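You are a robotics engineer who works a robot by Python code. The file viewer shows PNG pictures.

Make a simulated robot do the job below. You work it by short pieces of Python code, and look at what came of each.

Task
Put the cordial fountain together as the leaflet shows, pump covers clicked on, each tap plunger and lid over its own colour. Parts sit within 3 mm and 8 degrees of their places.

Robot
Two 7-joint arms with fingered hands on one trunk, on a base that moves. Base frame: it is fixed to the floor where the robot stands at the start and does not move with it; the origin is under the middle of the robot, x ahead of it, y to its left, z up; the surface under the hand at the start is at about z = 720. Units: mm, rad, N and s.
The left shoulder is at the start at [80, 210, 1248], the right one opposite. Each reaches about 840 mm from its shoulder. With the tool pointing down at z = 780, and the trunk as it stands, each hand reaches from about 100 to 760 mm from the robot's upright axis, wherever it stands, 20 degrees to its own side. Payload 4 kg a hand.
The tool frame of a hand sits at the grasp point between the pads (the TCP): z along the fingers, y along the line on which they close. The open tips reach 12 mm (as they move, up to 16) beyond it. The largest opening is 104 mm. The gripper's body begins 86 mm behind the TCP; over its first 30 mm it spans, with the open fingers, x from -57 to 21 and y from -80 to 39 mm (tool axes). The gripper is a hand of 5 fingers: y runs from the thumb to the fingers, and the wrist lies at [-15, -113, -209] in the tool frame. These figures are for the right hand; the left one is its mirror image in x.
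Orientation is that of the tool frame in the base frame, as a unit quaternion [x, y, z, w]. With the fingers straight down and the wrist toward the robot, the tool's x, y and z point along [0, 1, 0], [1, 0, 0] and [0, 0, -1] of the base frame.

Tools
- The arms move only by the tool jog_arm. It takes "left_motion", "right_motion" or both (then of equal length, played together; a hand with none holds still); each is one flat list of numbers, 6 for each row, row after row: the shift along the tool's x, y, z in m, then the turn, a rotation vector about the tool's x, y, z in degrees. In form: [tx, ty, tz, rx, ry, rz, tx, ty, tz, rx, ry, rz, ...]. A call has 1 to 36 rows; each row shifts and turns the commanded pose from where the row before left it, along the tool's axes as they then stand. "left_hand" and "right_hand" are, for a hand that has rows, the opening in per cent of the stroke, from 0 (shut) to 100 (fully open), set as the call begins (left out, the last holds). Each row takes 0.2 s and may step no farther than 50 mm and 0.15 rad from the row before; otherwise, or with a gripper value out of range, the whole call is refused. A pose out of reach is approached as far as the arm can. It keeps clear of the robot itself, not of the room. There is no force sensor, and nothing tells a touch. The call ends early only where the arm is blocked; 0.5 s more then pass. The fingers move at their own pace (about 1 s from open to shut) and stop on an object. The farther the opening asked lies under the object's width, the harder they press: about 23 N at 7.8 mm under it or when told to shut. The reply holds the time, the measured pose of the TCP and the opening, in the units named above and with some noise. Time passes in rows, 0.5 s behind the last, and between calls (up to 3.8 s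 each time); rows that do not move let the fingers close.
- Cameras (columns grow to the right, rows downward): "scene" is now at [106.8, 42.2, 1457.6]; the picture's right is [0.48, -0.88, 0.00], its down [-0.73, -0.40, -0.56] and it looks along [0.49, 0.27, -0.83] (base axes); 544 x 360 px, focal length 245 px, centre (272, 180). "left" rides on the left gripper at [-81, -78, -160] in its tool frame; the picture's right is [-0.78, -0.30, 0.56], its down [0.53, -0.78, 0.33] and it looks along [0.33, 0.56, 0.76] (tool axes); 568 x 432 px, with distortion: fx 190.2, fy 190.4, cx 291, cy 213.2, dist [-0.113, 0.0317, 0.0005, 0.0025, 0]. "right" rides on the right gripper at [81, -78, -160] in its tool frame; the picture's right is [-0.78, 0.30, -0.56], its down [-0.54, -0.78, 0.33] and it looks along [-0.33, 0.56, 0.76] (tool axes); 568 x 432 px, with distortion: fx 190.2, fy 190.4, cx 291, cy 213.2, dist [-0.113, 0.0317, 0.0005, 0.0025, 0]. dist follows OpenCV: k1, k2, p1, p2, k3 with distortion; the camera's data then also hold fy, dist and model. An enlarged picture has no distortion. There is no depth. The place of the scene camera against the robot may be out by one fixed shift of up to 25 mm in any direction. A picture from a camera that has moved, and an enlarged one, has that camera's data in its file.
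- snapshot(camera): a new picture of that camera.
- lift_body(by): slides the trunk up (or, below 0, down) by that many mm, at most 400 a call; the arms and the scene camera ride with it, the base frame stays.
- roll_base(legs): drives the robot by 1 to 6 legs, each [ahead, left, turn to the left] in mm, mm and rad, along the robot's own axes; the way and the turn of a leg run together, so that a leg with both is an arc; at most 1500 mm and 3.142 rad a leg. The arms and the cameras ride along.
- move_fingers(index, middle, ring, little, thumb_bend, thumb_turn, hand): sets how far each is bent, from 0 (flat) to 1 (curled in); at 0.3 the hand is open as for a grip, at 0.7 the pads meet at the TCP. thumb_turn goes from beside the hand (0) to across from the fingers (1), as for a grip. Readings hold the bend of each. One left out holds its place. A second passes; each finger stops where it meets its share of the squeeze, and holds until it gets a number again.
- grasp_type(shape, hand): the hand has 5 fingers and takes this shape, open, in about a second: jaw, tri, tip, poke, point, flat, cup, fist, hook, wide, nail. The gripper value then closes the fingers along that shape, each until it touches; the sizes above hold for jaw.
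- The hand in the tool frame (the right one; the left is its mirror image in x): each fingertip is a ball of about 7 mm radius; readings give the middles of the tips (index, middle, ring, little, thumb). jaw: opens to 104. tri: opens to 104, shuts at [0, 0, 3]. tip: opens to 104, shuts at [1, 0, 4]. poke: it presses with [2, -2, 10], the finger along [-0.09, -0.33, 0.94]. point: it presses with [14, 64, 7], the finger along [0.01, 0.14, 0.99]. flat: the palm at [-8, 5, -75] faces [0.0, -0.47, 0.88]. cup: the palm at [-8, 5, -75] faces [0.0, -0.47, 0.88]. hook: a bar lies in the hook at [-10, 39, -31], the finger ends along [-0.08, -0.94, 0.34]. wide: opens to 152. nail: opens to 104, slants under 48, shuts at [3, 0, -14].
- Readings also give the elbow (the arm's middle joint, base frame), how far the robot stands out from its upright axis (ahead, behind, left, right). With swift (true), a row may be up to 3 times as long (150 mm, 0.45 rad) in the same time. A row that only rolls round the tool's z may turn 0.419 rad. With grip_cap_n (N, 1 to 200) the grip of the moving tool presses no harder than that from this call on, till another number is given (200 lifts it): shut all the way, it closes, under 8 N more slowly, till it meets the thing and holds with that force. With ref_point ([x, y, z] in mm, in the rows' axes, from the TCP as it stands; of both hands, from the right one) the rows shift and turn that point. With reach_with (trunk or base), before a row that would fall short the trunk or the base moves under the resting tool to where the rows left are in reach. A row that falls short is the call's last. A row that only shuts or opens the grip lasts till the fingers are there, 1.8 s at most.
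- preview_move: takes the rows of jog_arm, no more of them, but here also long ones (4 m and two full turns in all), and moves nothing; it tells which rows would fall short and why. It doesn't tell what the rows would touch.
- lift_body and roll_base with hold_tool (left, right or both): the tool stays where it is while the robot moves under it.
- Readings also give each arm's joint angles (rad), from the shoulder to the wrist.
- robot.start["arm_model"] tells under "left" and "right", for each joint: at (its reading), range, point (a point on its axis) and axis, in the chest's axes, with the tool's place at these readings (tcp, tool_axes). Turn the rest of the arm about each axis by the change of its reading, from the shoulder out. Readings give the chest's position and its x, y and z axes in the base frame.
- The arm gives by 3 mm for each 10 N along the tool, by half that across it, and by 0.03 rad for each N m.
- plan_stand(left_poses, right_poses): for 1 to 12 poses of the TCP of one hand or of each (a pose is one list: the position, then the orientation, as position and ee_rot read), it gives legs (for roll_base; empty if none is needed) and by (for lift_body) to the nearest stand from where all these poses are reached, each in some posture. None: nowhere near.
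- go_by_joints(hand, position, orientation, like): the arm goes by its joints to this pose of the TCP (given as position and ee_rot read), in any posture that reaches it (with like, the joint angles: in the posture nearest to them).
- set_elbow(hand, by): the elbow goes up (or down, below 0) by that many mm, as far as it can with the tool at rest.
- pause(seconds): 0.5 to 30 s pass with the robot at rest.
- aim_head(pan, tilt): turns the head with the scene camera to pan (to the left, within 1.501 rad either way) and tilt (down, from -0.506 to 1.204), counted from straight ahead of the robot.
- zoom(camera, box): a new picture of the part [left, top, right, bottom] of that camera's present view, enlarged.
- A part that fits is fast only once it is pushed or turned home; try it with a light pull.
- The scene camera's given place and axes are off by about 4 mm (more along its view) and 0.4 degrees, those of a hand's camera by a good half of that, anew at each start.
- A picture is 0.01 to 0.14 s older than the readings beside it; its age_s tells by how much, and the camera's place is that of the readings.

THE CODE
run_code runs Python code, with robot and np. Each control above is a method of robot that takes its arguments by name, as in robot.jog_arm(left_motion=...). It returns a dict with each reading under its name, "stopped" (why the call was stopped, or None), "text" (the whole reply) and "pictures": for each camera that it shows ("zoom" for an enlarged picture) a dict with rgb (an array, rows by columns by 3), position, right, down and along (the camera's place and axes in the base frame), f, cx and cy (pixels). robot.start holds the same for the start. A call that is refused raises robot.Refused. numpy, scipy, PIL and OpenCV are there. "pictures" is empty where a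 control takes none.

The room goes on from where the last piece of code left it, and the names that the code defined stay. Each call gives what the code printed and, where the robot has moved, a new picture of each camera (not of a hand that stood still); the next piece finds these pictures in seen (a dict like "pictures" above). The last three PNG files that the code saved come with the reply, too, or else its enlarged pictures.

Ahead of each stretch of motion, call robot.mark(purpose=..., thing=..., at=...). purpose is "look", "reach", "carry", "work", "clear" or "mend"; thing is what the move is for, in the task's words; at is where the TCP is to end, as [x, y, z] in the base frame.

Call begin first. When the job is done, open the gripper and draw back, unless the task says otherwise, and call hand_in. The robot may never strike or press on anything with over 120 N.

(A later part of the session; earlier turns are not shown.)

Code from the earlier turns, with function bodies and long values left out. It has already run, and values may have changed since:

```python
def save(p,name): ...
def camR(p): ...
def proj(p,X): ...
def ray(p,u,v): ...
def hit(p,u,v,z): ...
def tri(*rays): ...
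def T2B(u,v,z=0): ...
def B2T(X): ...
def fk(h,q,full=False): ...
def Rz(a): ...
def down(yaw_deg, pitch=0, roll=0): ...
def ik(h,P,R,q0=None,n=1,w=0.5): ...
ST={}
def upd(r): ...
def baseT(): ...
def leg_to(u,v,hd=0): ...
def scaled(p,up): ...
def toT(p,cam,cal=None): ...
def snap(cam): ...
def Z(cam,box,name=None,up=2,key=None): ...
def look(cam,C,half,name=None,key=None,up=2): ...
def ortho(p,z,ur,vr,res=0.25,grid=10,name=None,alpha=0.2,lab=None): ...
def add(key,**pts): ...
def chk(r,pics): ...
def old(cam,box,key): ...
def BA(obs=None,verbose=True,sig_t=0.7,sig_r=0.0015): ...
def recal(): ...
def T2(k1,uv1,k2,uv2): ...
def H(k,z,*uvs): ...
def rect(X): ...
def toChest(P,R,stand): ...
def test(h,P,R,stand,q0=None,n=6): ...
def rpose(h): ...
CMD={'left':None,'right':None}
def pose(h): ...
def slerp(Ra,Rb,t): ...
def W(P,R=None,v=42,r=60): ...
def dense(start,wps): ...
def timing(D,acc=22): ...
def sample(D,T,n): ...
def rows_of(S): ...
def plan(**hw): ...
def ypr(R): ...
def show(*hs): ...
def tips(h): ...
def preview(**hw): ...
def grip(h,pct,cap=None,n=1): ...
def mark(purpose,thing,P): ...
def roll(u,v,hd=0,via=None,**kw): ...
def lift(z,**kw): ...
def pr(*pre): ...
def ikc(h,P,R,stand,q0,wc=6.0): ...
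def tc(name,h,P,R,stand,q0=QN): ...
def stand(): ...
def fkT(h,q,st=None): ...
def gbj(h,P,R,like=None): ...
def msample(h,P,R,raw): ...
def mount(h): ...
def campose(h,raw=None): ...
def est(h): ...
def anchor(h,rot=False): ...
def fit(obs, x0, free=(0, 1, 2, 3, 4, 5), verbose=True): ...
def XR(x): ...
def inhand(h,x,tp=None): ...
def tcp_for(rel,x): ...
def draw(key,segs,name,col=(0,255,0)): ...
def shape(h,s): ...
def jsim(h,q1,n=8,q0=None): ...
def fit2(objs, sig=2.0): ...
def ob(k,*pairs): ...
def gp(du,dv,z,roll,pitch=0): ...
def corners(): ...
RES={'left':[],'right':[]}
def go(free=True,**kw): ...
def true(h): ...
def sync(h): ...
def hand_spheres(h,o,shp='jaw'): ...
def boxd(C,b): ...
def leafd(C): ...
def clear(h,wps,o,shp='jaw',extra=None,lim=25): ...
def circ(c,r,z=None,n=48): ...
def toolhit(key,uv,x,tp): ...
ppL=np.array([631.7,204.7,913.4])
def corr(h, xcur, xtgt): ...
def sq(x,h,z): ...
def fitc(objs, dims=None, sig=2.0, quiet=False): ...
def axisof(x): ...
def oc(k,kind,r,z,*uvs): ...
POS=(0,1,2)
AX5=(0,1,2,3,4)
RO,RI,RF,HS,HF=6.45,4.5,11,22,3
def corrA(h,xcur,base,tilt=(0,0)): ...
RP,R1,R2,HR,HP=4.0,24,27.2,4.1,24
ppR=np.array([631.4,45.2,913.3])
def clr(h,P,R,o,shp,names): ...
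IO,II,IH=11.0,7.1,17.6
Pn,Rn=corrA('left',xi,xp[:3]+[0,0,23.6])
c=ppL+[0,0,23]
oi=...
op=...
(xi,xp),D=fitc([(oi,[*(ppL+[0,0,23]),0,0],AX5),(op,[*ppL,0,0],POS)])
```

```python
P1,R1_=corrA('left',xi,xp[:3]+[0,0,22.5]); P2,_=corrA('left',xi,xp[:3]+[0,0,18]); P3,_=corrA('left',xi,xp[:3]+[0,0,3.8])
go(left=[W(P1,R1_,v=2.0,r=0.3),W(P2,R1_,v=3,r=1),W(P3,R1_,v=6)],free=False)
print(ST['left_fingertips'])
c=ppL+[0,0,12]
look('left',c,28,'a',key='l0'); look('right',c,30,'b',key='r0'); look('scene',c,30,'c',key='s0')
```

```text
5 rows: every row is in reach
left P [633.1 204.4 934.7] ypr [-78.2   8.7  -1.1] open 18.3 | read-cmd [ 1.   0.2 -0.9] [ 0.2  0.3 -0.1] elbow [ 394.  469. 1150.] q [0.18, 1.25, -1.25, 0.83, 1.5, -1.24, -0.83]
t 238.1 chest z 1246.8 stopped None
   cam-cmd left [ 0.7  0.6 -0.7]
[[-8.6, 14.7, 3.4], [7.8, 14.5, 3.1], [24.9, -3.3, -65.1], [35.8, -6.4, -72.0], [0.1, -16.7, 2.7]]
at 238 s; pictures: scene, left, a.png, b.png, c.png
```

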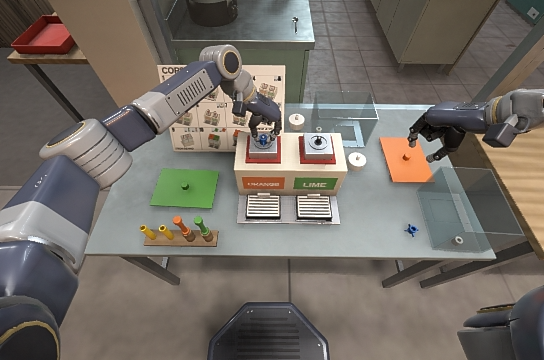

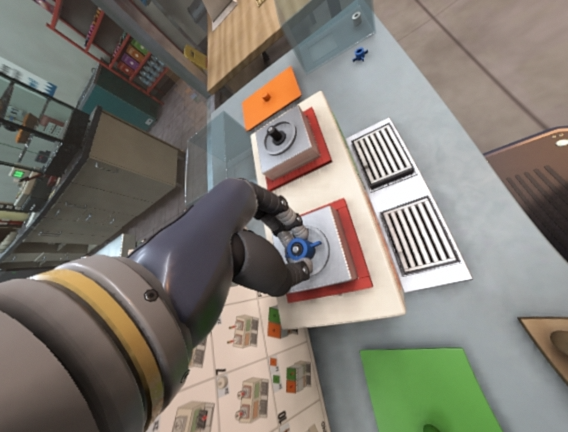

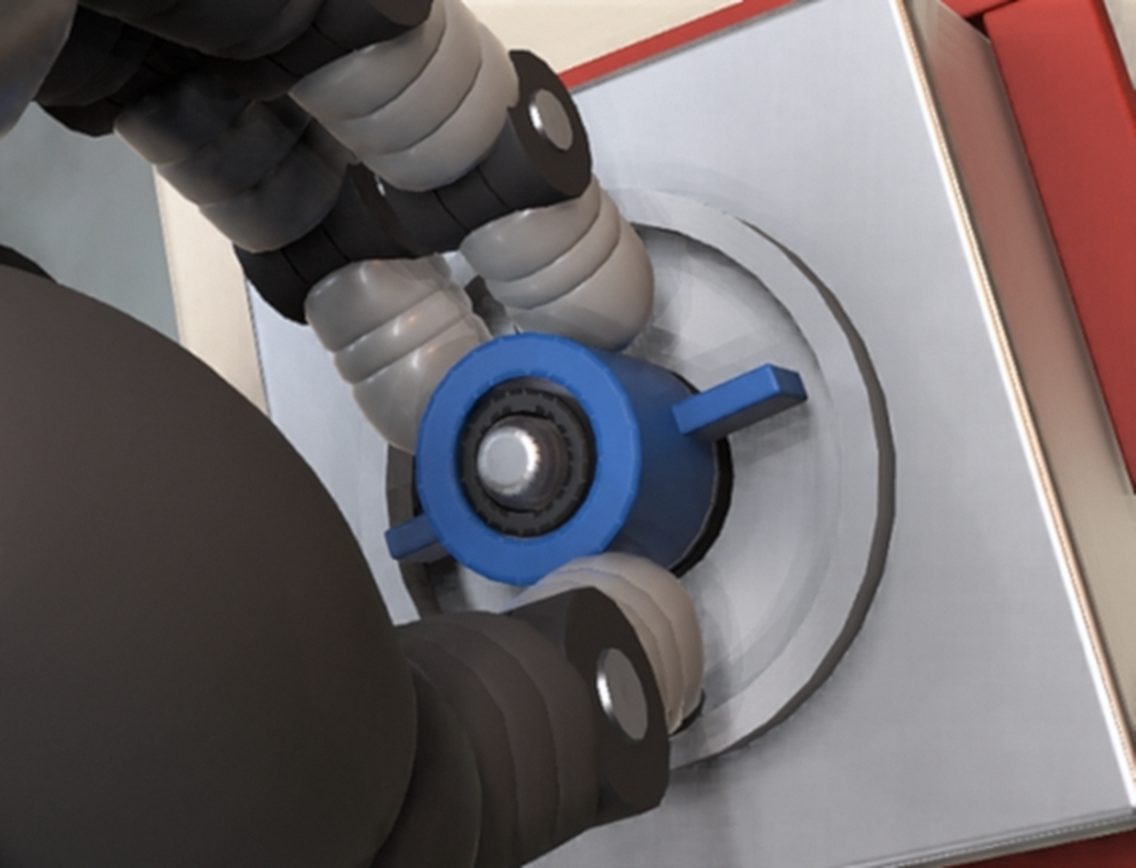

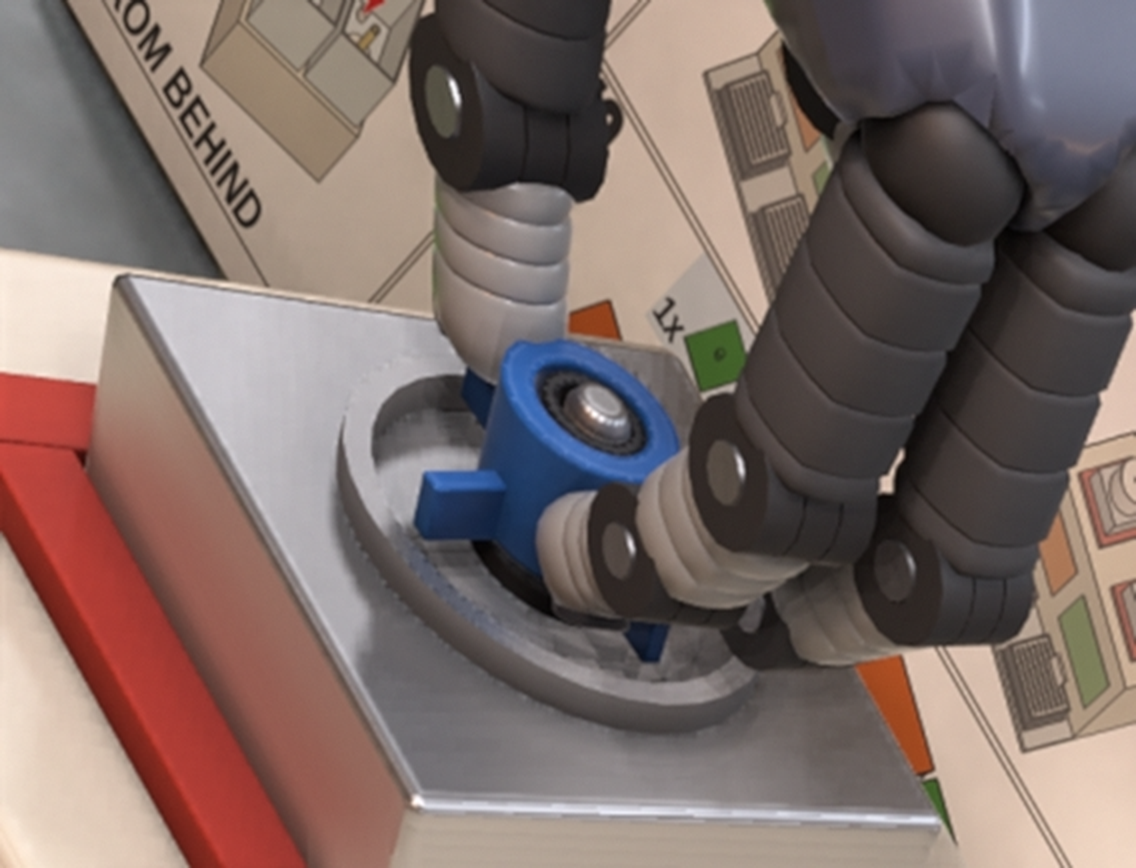

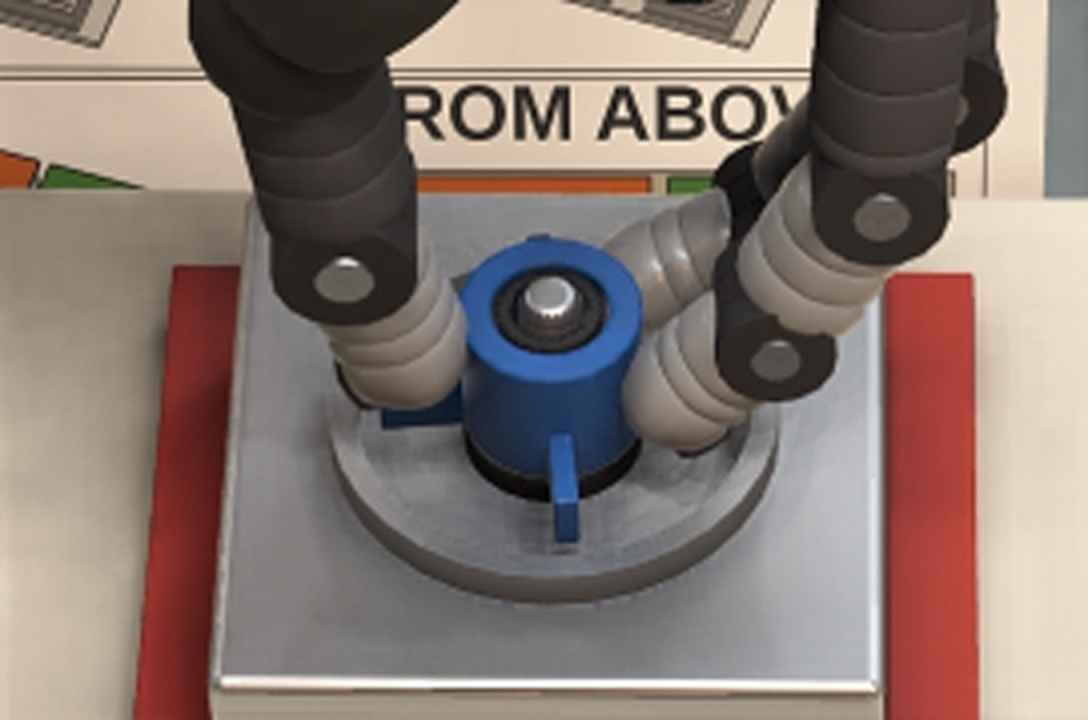

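```python
mark('clear','impeller',(550,470,1040))
grip('left',36,cap=200,n=1)
P0,R0_=CMD['left']
I2=np.array([437.5,-260.5,717.8])
Rg=down(25,0,-22); Pg=I2+[0,0,12.5]-Rg@[0.5,0,3.5]
wl=[W(P0+[0,0,50],None,v=22,r=30),W((550,470,1040),down(-40),v=42)]
wr=[W(Pg+[10,45,190],down(28,0,-18),v=40,r=60),W(Pg+[0,6,45],Rg,v=30)]
clear('right',wr,38,'tip')
mark('reach','second impeller',Pg)
go(left=wl,right=wr,rg=36)
print(ST['right_fingertips'])
look('right',I2+[0,0,12],32,'a',key='r0'); look('scene',I2+[0,0,30],70,'b',key='s0'); look('left',ppL+[0,0,12],40,'c',key='l1')
```

```text
left P [633.5 204.  937.1] ypr [-78.2   8.7  -1.1] open 35.8 | read-cmd [ 1.4 -0.2  1.5] [ 0.2  0.3 -0.1] elbow [ 394.  469. 1150.] q [0.18, 1.25, -1.25, 0.83, 1.5, -1.24, -0.83]
t 239.3 chest z 1246.8 stopped None
[[-9.0, 25.5, 4.0], [7.7, 25.0, 4.3], [24.5, -6.9, -56.4], [36.5, -7.8, -61.1], [0.1, -26.9, 3.0]]
11 rows: every row is in reach
left P [ 550.4  472.7 1040.9] ypr [-40.2   0.   -0.3] open 36.7 | read-cmd [0.4 2.7 0.9] [-0.2  0.2 -0.2] elbow [ 215.  663. 1133.] q [1.16, 1.21, -1.19, 1.61, 1.44, -1.34, -0.37]
right P [ 435.4 -251.7  783.6] ypr [ 25.3  -0.1 -21.8] open 33.8 | read-cmd [-1.8  2.   4.9] [0.2 0.  0.3] elbow [  35. -273. 1107.] q [1.83, 1.06, -2.14, 1.58, 0.85, -0.35, -0.41]
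t 242.5 chest z 1249.7 stopped None
   cam-cmd left [-0.2  4.   0.7]
   cam-cmd right [-3.1  1.2  3.4]
[[-0.3, 24.1, 4.0], [-9.2, -3.2, -47.4], [-25.7, -7.3, -54.9], [-36.8, -7.1, -61.6], [-0.5, -27.1, 2.9]]
at 243 s; pictures: scene, right, left, a.png, b.png, c.png
```

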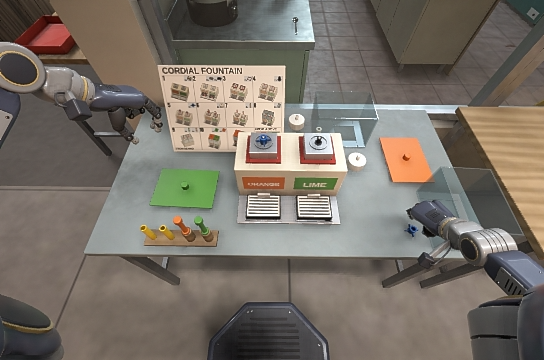

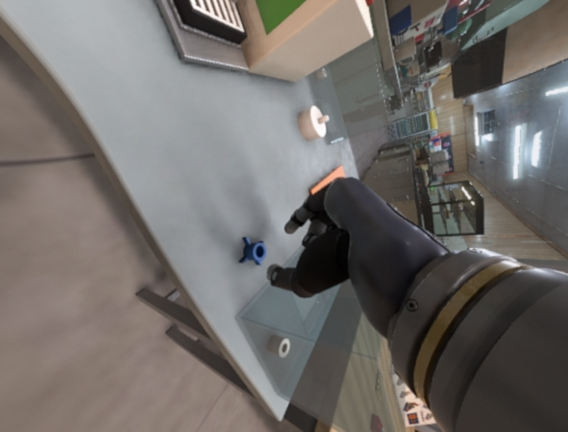

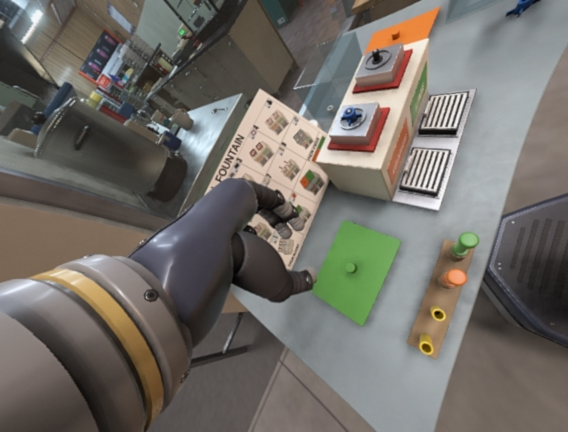

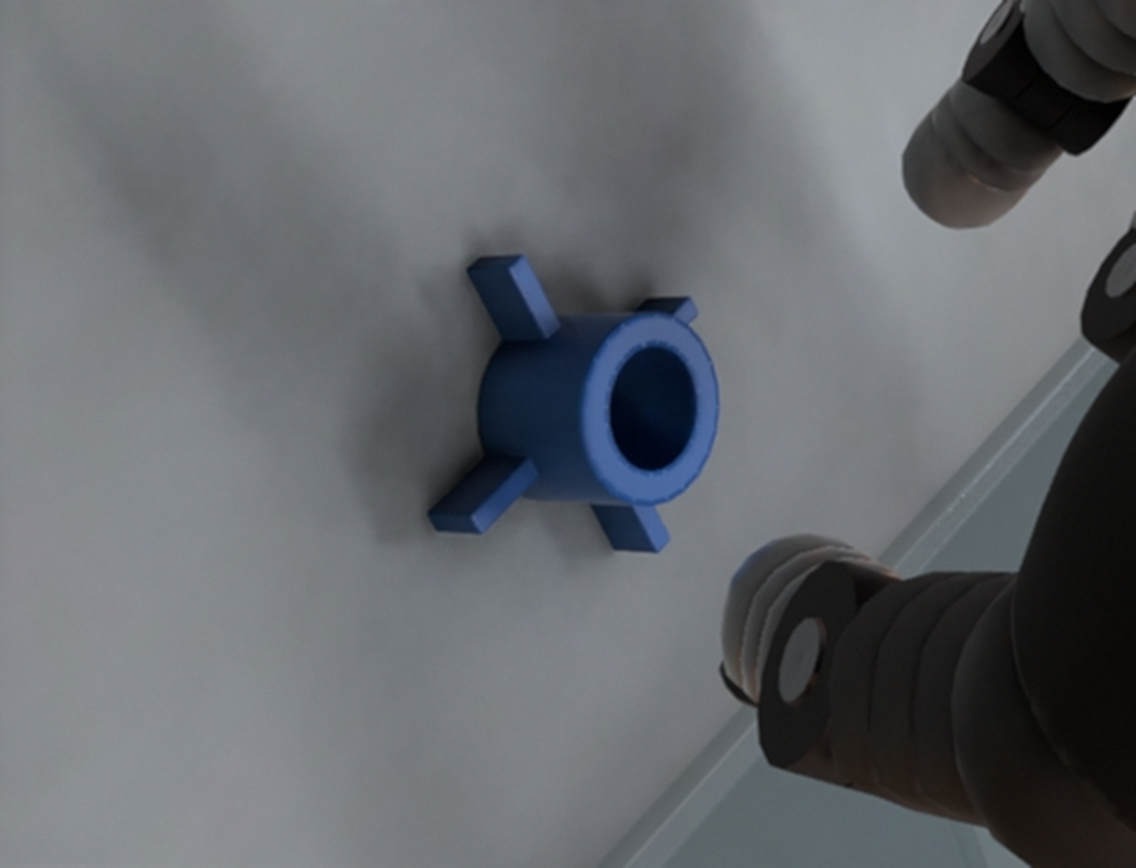

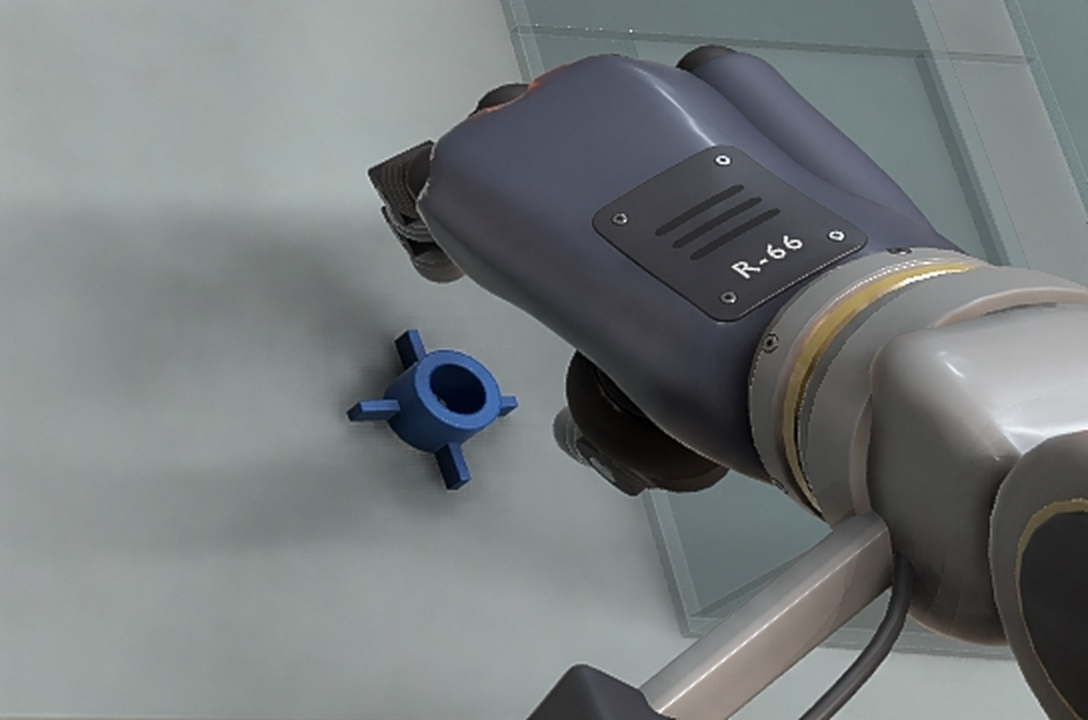

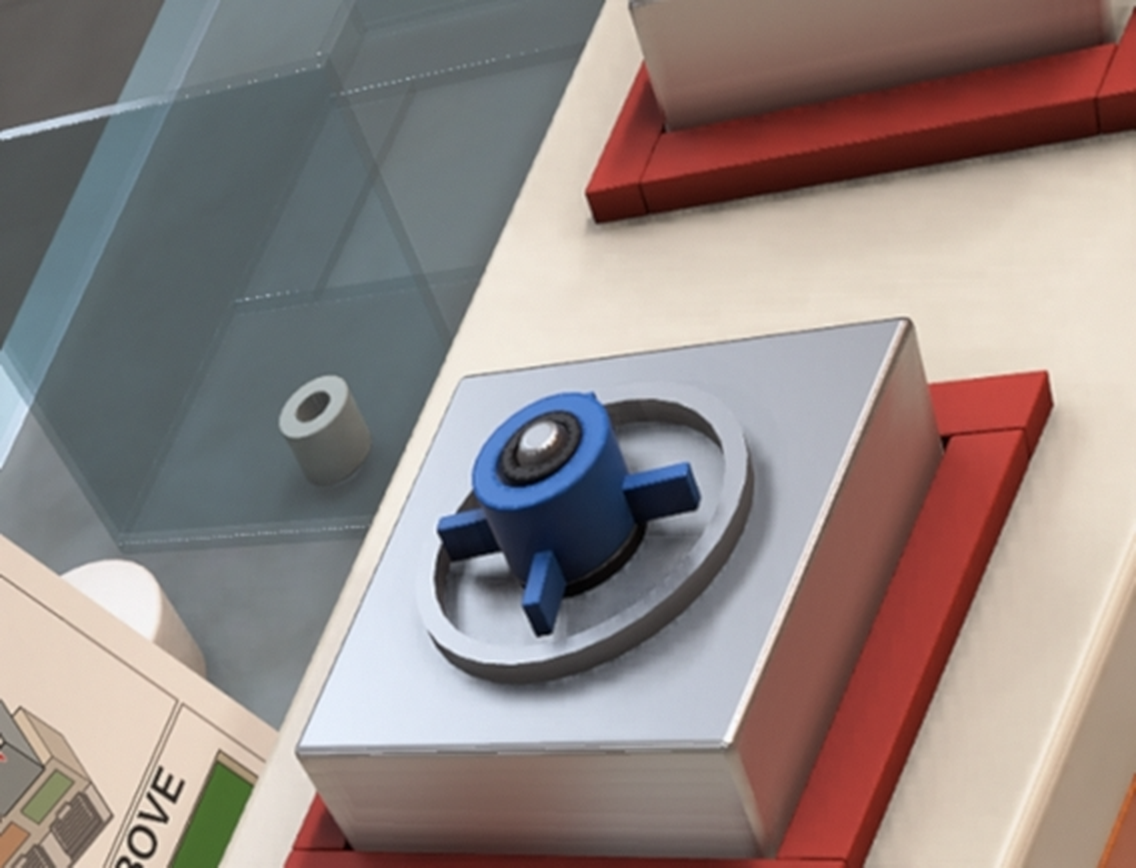

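```python
o=oc('r0','c',IO,IH,(581,412),(653,311),(719,405),(643,506))+oc('r0','c',II,IH,(610,410),(654,347),(697,405),(650,470))+oc('r0','c',IO,0,(478,410),(490,365))+oc('r0','s',IO,0,(585,314),(560,500))
o+=oc('s0','c',IO,IH,(414,382),(452,350),(503,400),(466,430))+oc('s0','c',II,IH,(430,386),(456,363),(487,393),(461,415))+oc('s0','c',IO,0,(425,451),(398,435))
(x2,),_=fitc([(o,[*I2,0,0],POS)])
P,R=campose('right'); print(R.T@(x2[:3]+[0,0,12.5]-P)); P,R=est('right'); t=R.T@(x2[:3]+[0,0,12.5]-P); print(t)
P0,R0_=CMD['right']; Pg=P0+R0_@(t-[0,-0.5,3.5]); print(Pg)
preview(right=[W(Pg,None,v=14)])
```

```text
fit [ 437.8 -262.1  717.6    0.     0. ]
dims {} res [2, 1, 0, 1, 1, 1, 0, 1, 1, 1, 0, 1, 1, 0, 1, 1, 1, 1, 1, 1, 0, 0] shifts {'r0': [-0.4, 0.7, -0.3], 's0': [0.4, -0.7, 0.3]}
[ 9.8 -0.7 52.1]
[ 9.9 -1.3 52.7]
[ 440.3 -262.4  729.4]
5 rows: every row is in reach
at 243 s; pictures: scene
```

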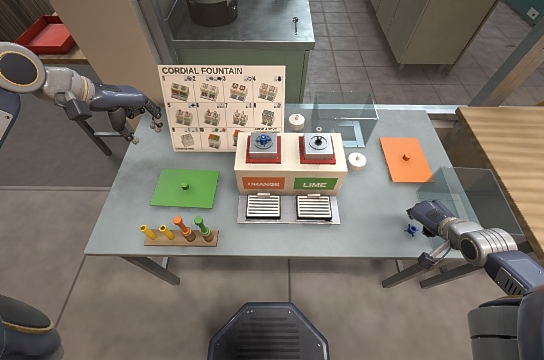

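```python
go(right=[W(Pg,None,v=14)],free=False)
print(ST['right_fingertips'])
look('right',I2+[0,0,12],30,'a',key='r0'); look('scene',I2+[0,0,12],45,'b',key='s0')
```

```text
5 rows: every row is in reach
right P [ 439.2 -262.2  732.7] ypr [ 24.8   0.1 -22. ] open 34.1 | read-cmd [-1.1  0.3  3.3] [-0.1  0.1 -0.2] elbow [  56. -270. 1094.] q [1.76, 1.0, -2.18, 1.39, 0.87, -0.23, -0.44]
t 243.8 chest z 1249.8 stopped None
   cam-cmd right [-1.2  0.1  2.2]
[[-0.3, 24.1, 4.0], [-9.2, -3.2, -47.4], [-25.7, -7.3, -54.9], [-36.8, -7.1, -61.6], [-0.5, -27.1, 2.9]]
at 244 s; pictures: scene, right, a.png, b.png
```

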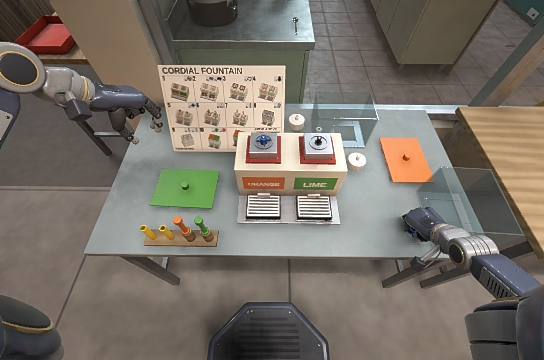

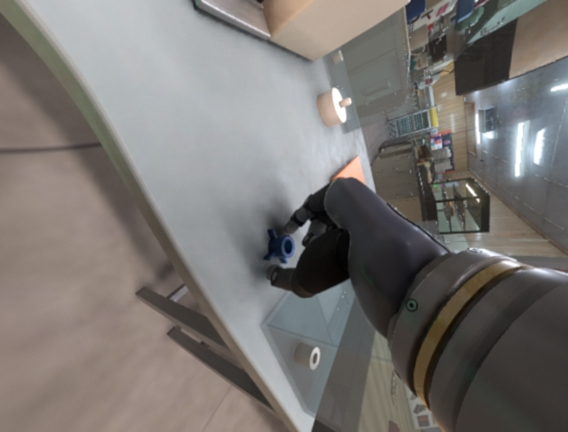

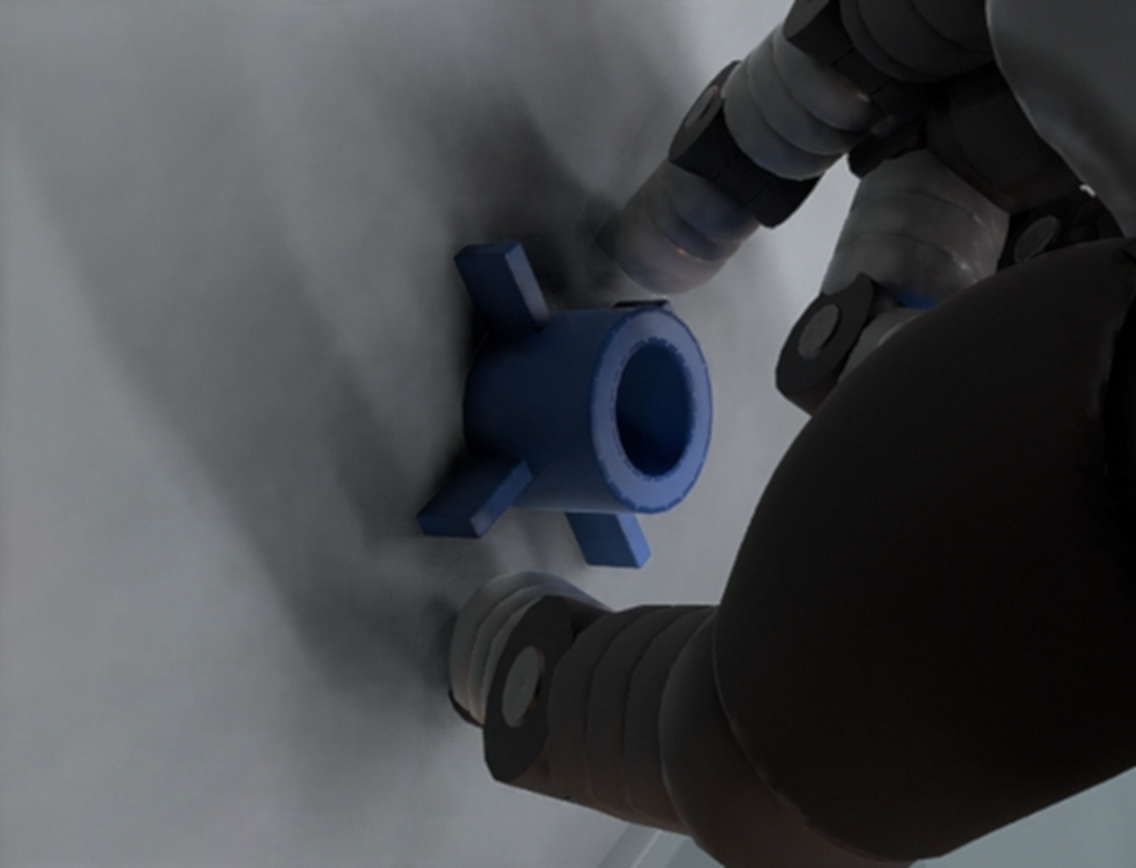

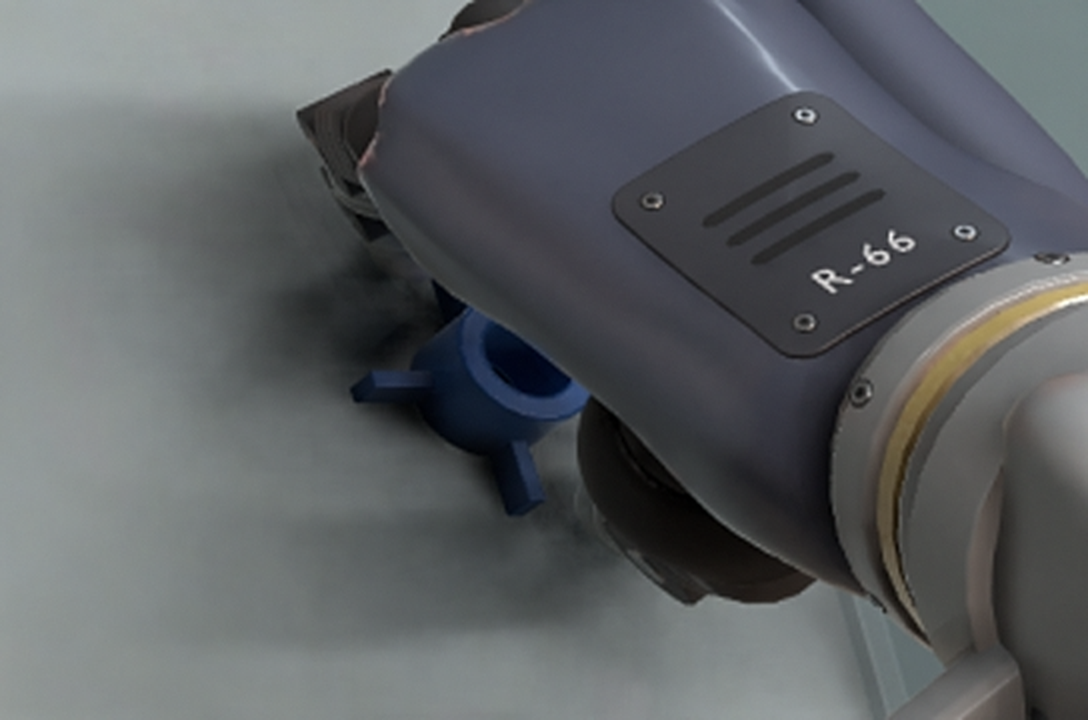

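```python
o=oc('r0','c',IO,IH,(591,412),(655,306),(713,408),(645,514))+oc('r0','c',II,IH,(617,410),(655,343),(693,408),(652,475))+oc('r0','c',IO,0,(463,405),(472,365))+oc('r0','s',IO,0,(580,310),(550,510))
o+=oc('s0','c',IO,IH,(463,335),(545,420),(580,408))+oc('s0','c',II,IH,(483,340),(540,397))+oc('s0','c',IO,0,(470,448),(430,420))
(x2,),_=fitc([(o,[*I2,0,0],POS)])
P,R=campose('right'); t=R.T@(x2[:3]+[0,0,12.5]-P); print(t)
(x3,),_=fitc([([a for a in o if a[0]=='r0'],[*I2,0,0],POS)],sig=0.01); print(R.T@(x3[:3]+[0,0,12.5]-P))
```

```text
fit [ 437.7 -262.3  717.6    0.     0. ]
dims {} res [0, 0, 0, 1, 2, 0, 0, 2, 1, 0, 1, 0, 2, 3, 2, 2, 2, 2, 1] shifts {'r0': [-0.1, -0.1, -0.4], 's0': [0.1, 0.1, 0.4]}
[ 1.2 -1.3  1.2]
fit [ 437.7 -262.1  718.1    0.     0. ]
dims {} res [0, 0, 1, 1, 2, 1, 0, 2, 1, 0, 1, 0] shifts {'r0': [0.0, 0.0, 0.0]}
[ 1.1 -1.2  0.7]
at 244 s; pictures: none, as the robot has not moved
```

```python
P0,R0_=CMD['right']
go(right=[W(P0+R0_@[1.7,0,-2.0],None,v=4)],free=False)
grip('right',0,cap=8,n=4)
look('right',I2+[0,0,12],30,'a',key='r0')
```

```text
right P [ 438.7 -260.6  731.8] ypr [ 24.7   0.1 -22.2] open 35.6 | read-cmd [-0.6 -0.3  1.2] [-0.2 -0.  -0.3] elbow [  52. -266. 1089.] q [1.77, 0.98, -2.18, 1.4, 0.85, -0.23, -0.44]
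t 244.3 chest z 1249.7 stopped None
   cam-cmd right [-0.1 -1.   2.2]
right P [ 439.5 -260.3  732.9] ypr [ 24.8   0.1 -22.1] open 16.6 | read-cmd [ 0.2 -0.   2.3] [-0.1 -0.  -0.2] elbow [  55. -269. 1094.] q [1.77, 0.98, -2.18, 1.4, 0.85, -0.23, -0.44]
t 245.6 chest z 1249.7 stopped None
[[0.3, 14.3, 4.6], [-7.9, -4.0, -49.2], [-24.3, -7.3, -58.2], [-36.4, -7.5, -62.6], [-0.4, -17.1, 3.2]]
at 246 s; pictures: scene, right, a.png
```

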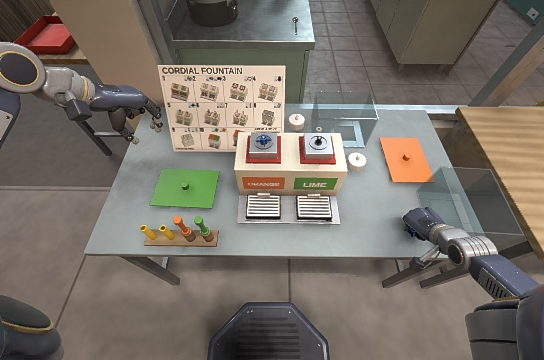

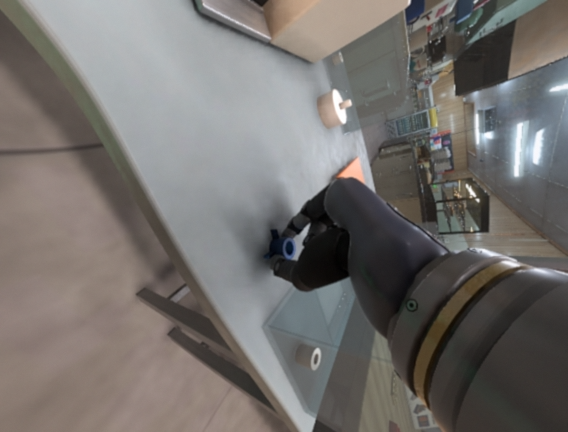

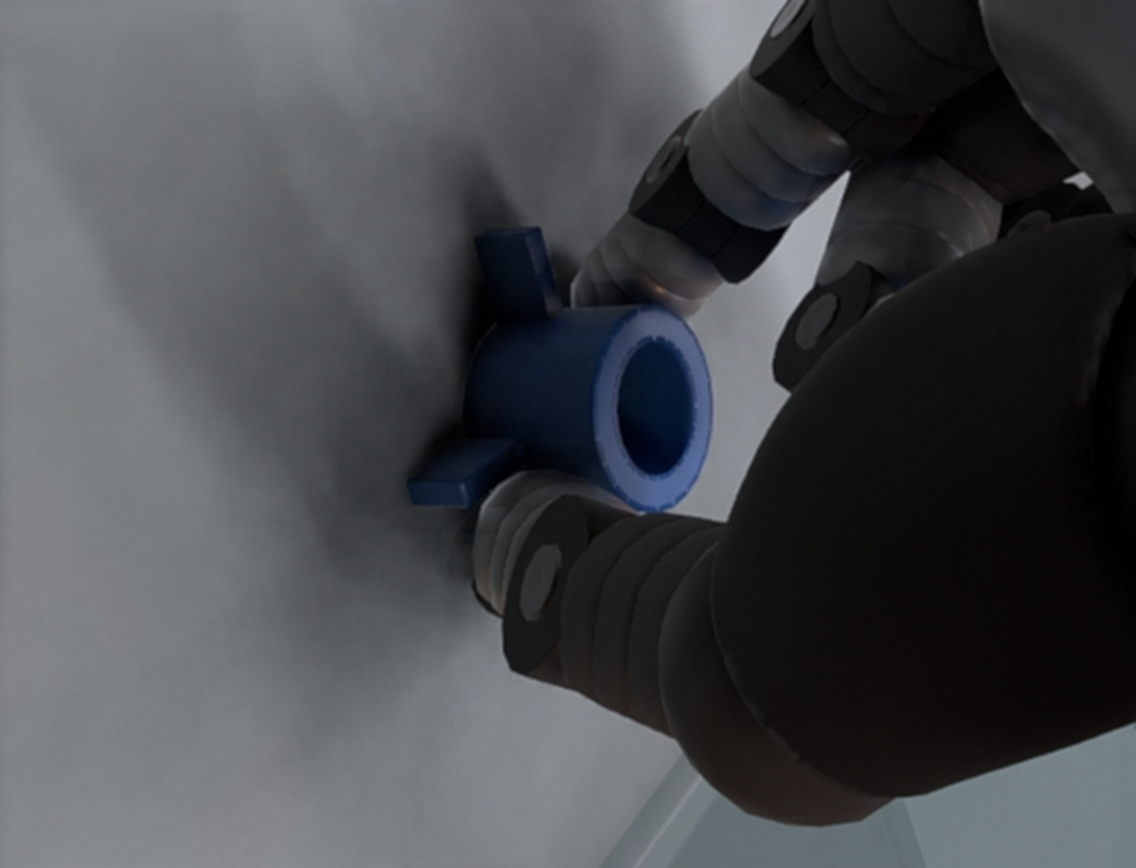

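```python
P,R=est('right'); tb=R.T@(np.array([437.7,-262.2,717.6])-P); print(tb)
RES['right']=[P-CMD['right'][0]]; sync('right'); P0,R0_=CMD['right']
Rh=down(35,0,-22); Ph=ppR+[0,0,23+7]-Rh@tb
wp=[W(P0+[0,5,40],None,v=16,r=25),W((505,-150,955),down(30,0,-22),v=46,r=90),W(Ph+[-30,-35,14],Rh,v=46,r=30),W(Ph,Rh,v=22)]
clear('right',wp,22,'tip',[(tb*0.7,21)])
mark('carry','second impeller',ppR+[0,0,19])
go(right=wp)
print(ST['right_fingertips'])
c=ppR+[0,0,26]
look('right',c,28,'a',key='r0'); look('left',c,30,'b',key='l0'); look('scene',c,32,'c',key='s0')
```

```text
[ 4.2 -1.9 14.2]
  near platR 14 at [632.0, 47.0, 958.0] part [3.0, -1.0, 10.0]
  near pinR -11 at [632.0, 47.0, 958.0] part [3.0, -1.0, 10.0]
  near B2 19 at [439.0, -260.0, 732.0] part [-15.0, -72.0, -152.0]
15 rows: every row is in reach
right P [633.1  47.4 957.5] ypr [ 35.1   0.  -22.1] open 15.7 | read-cmd [ 1.  -0.  -0.5] [-0.1 -0.   0.1] elbow [ 321. -205. 1124.] q [0.67, 1.16, -1.49, 1.57, 0.64, -1.11, 0.23]
t 249.1 chest z 1249.4 stopped None
   cam-cmd right [ 0.5 -0.6  0.4]
[[0.0, 15.1, 4.3], [-7.9, -3.9, -55.8], [-25.0, -4.8, -62.9], [-36.9, -6.0, -68.0], [1.2, -17.4, 3.1]]
at 249 s; pictures: scene, right, a.png, b.png, c.png
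```

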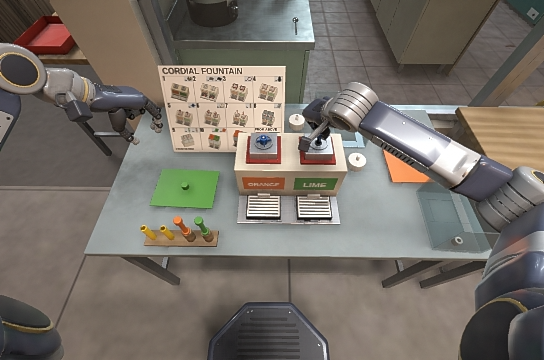

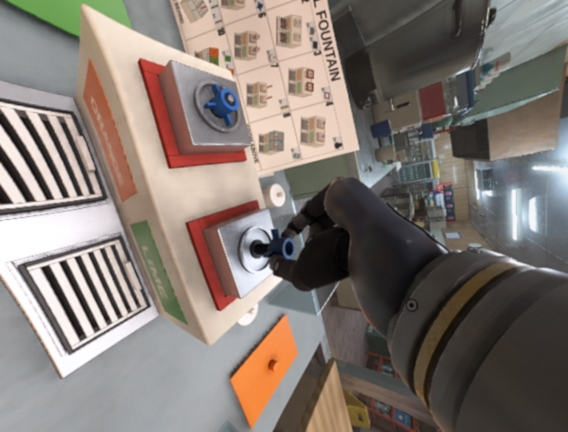

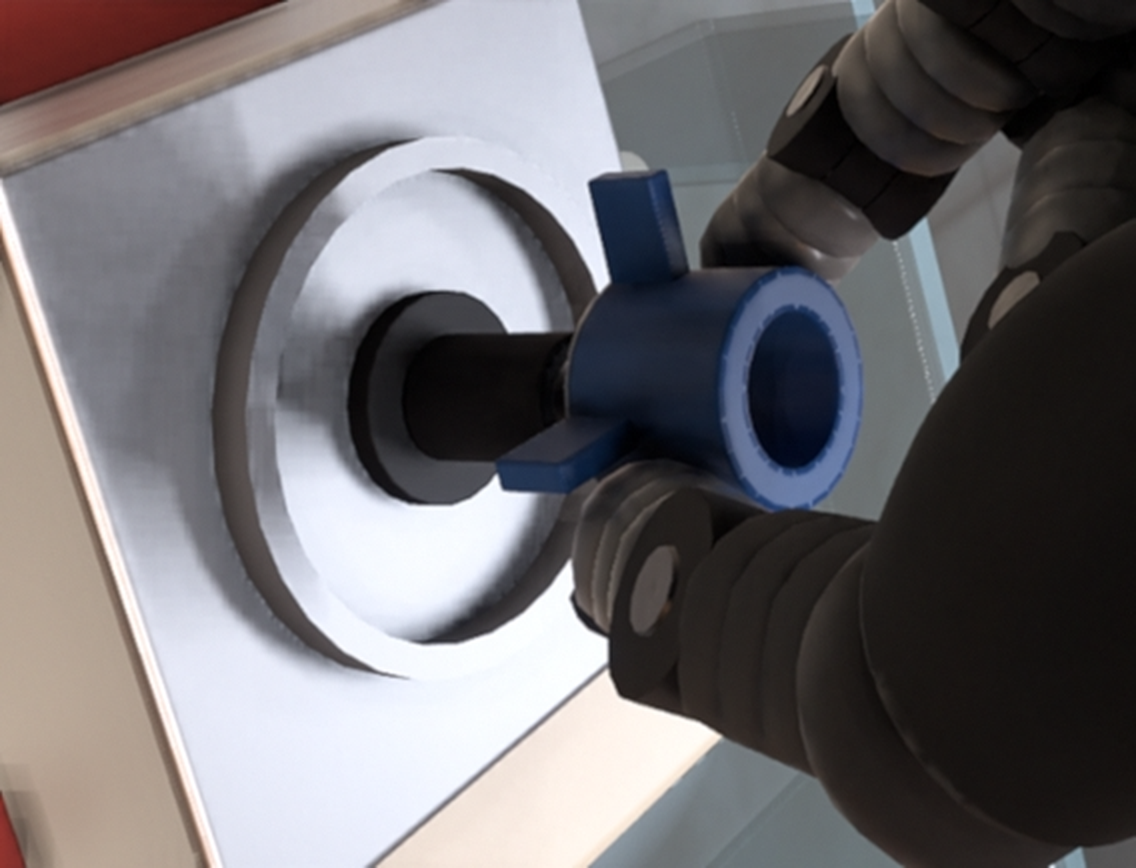

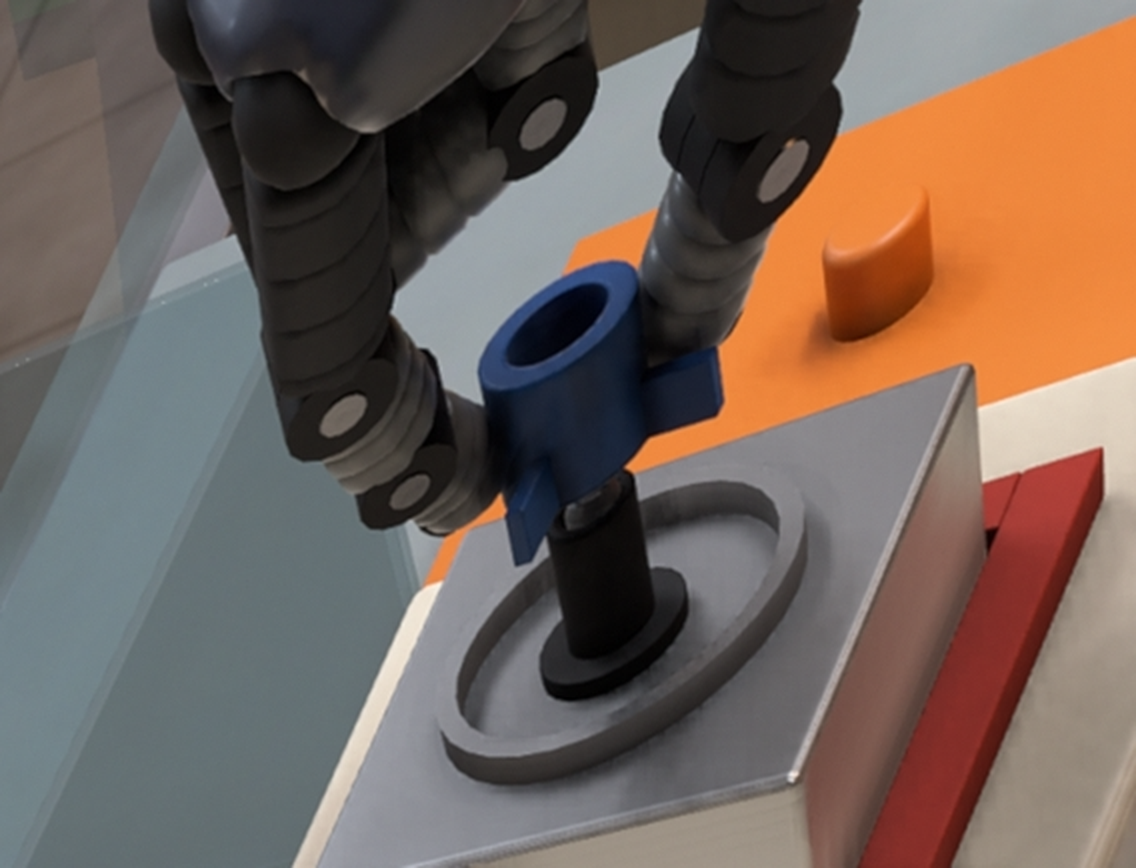

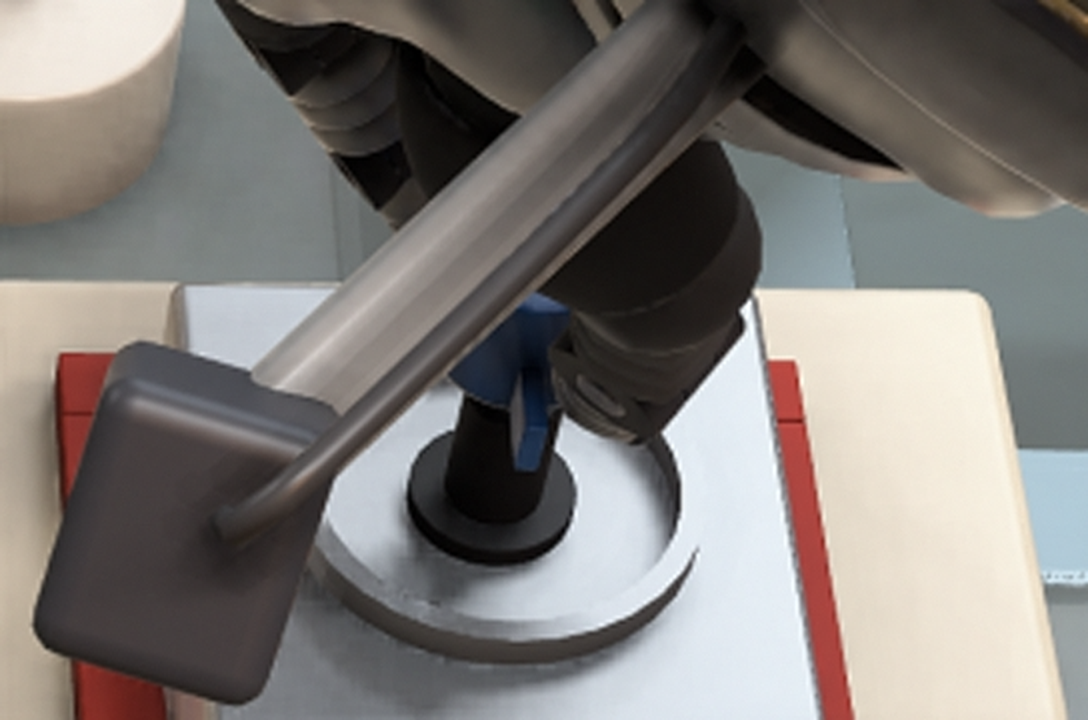

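```python
oi=oc('r0','c',IO,IH,(718,395),(793,266),(862,388),(785,511))+oc('r0','c',II,IH,(749,392),(797,308),(840,388),(792,471))+oc('r0','c',IO,0,(568,385),(585,315))+oc('r0','s',IO,0,(720,269))
oi+=oc('l0','c',IO,IH,(479,370),(612,260),(640,285),(505,391),(540,290))+oc('l0','c',II,IH,(506,352),(592,283),(608,298),(522,367))+oc('l0','c',IO,0,(600,483),(638,448))+oc('l0','s',IO,0,(642,350),(490,430))
oi+=oc('s0','c',IO,0,(495,408),(462,388))
op=oc('r0','c',RF,HF,(365,400),(445,291),(440,505))+oc('r0','c',RF,0,(348,400))+oc('r0','c',RO,HF,(402,397))+oc('r0','s',RO,0,(520,334),(470,460))+oc('r0','c',RO,HS,(540,390))+oc('r0','c',R1,HR,(440,169),(440,643),(275,410))+oc('r0','c',R2,HR,(246,410),(430,137),(420,680))+oc('r0','c',R2,0,(212,410))
op+=oc('l0','s',RO,0,(556,590),(644,540))+oc('l0','c',RF,HF,(540,665),(665,567),(688,590),(570,685))+oc('l0','c',RF,0,(570,700),(689,608))+oc('l0','c',RO,HF,(590,658))+oc('l0','c',RO,HS,(575,541))+oc('l0','c',R1,HR,(457,700),(730,481),(779,525))+oc('l0','c',R2,0,(510,783),(808,555))
op+=oc('s0','s',RO,0,(452,445))+oc('s0','c',RF,HF,(407,485),(576,490),(492,548))+oc('s0','c',RF,0,(492,564))+oc('s0','c',RO,HF,(490,522))+oc('s0','c',R2,HR,(510,639))+oc('s0','c',R2,0,(505,661))+oc('s0','c',R1,HR,(682,495))
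(xi,xp),D=fitc([(oi,[*(ppR+[0,0,30]),0,0],AX5),(op,[*ppR,0,0],POS)])
print(xi[:3]-xp[:3])
```

```text
fit [631.   46.  943.9  -0.1  -0.9]
fit [631.3  44.2 913.3   0.    0. ]
dims {} res [1, 0, 1, 2, 2, 1, 0, 2, 0, 0, 1, 2, 0, 2, 1, 1, 1, 0, 1, 1, 2, 2, 6, 1, 4, 1, 3, 1, 4, 0, 0, 1, 4, 1, 3, 1, 4, 2, 1, 5, 3, 2, 2, 0, 3, 1, 3, 0, 1, 0, 4, 2, 6, 1, 3, 3, 0, 2, 1, 1, 1, 1, 1, 0, 4] shifts {'r0': [-1.0, 0.9, -0.9], 'l0': [1.1, 0.2, 0.8], 's0': [-0.1, -1.1, 0.1]}
[-0.4  1.8 30.7]
at 249 s; pictures: none, as the robot has not moved
```

```python
Pn,Rn=corrA('right',xi,xp[:3]+[0,0,23.8])
go(right=[W(Pn,Rn,v=4)])
print(ST['right_fingertips'])
c=ppR+[0,0,23]
look('right',c,24,'a',key='r0'); look('left',c,26,'b',key='l0'); look('scene',c,28,'c',key='s0')
```

```text
right P [631.7  46.9 950. ] ypr [ 35.    0.7 -22.8] open 15.7 | read-cmd [-0.8  1.  -1.1] [-0.1 -0.   0. ] elbow [ 322. -204. 1130.] q [0.66, 1.16, -1.52, 1.56, 0.62, -1.09, 0.25]
t 249.9 chest z 1249.0 stopped None
   cam-cmd right [ 0.8  1.  -0.8]
[[0.0, 15.1, 4.3], [-7.9, -3.9, -55.8], [-25.0, -4.8, -62.9], [-36.9, -6.0, -68.0], [1.2, -17.4, 3.1]]
at 250 s; pictures: scene, right, a.png, b.png, c.png
```

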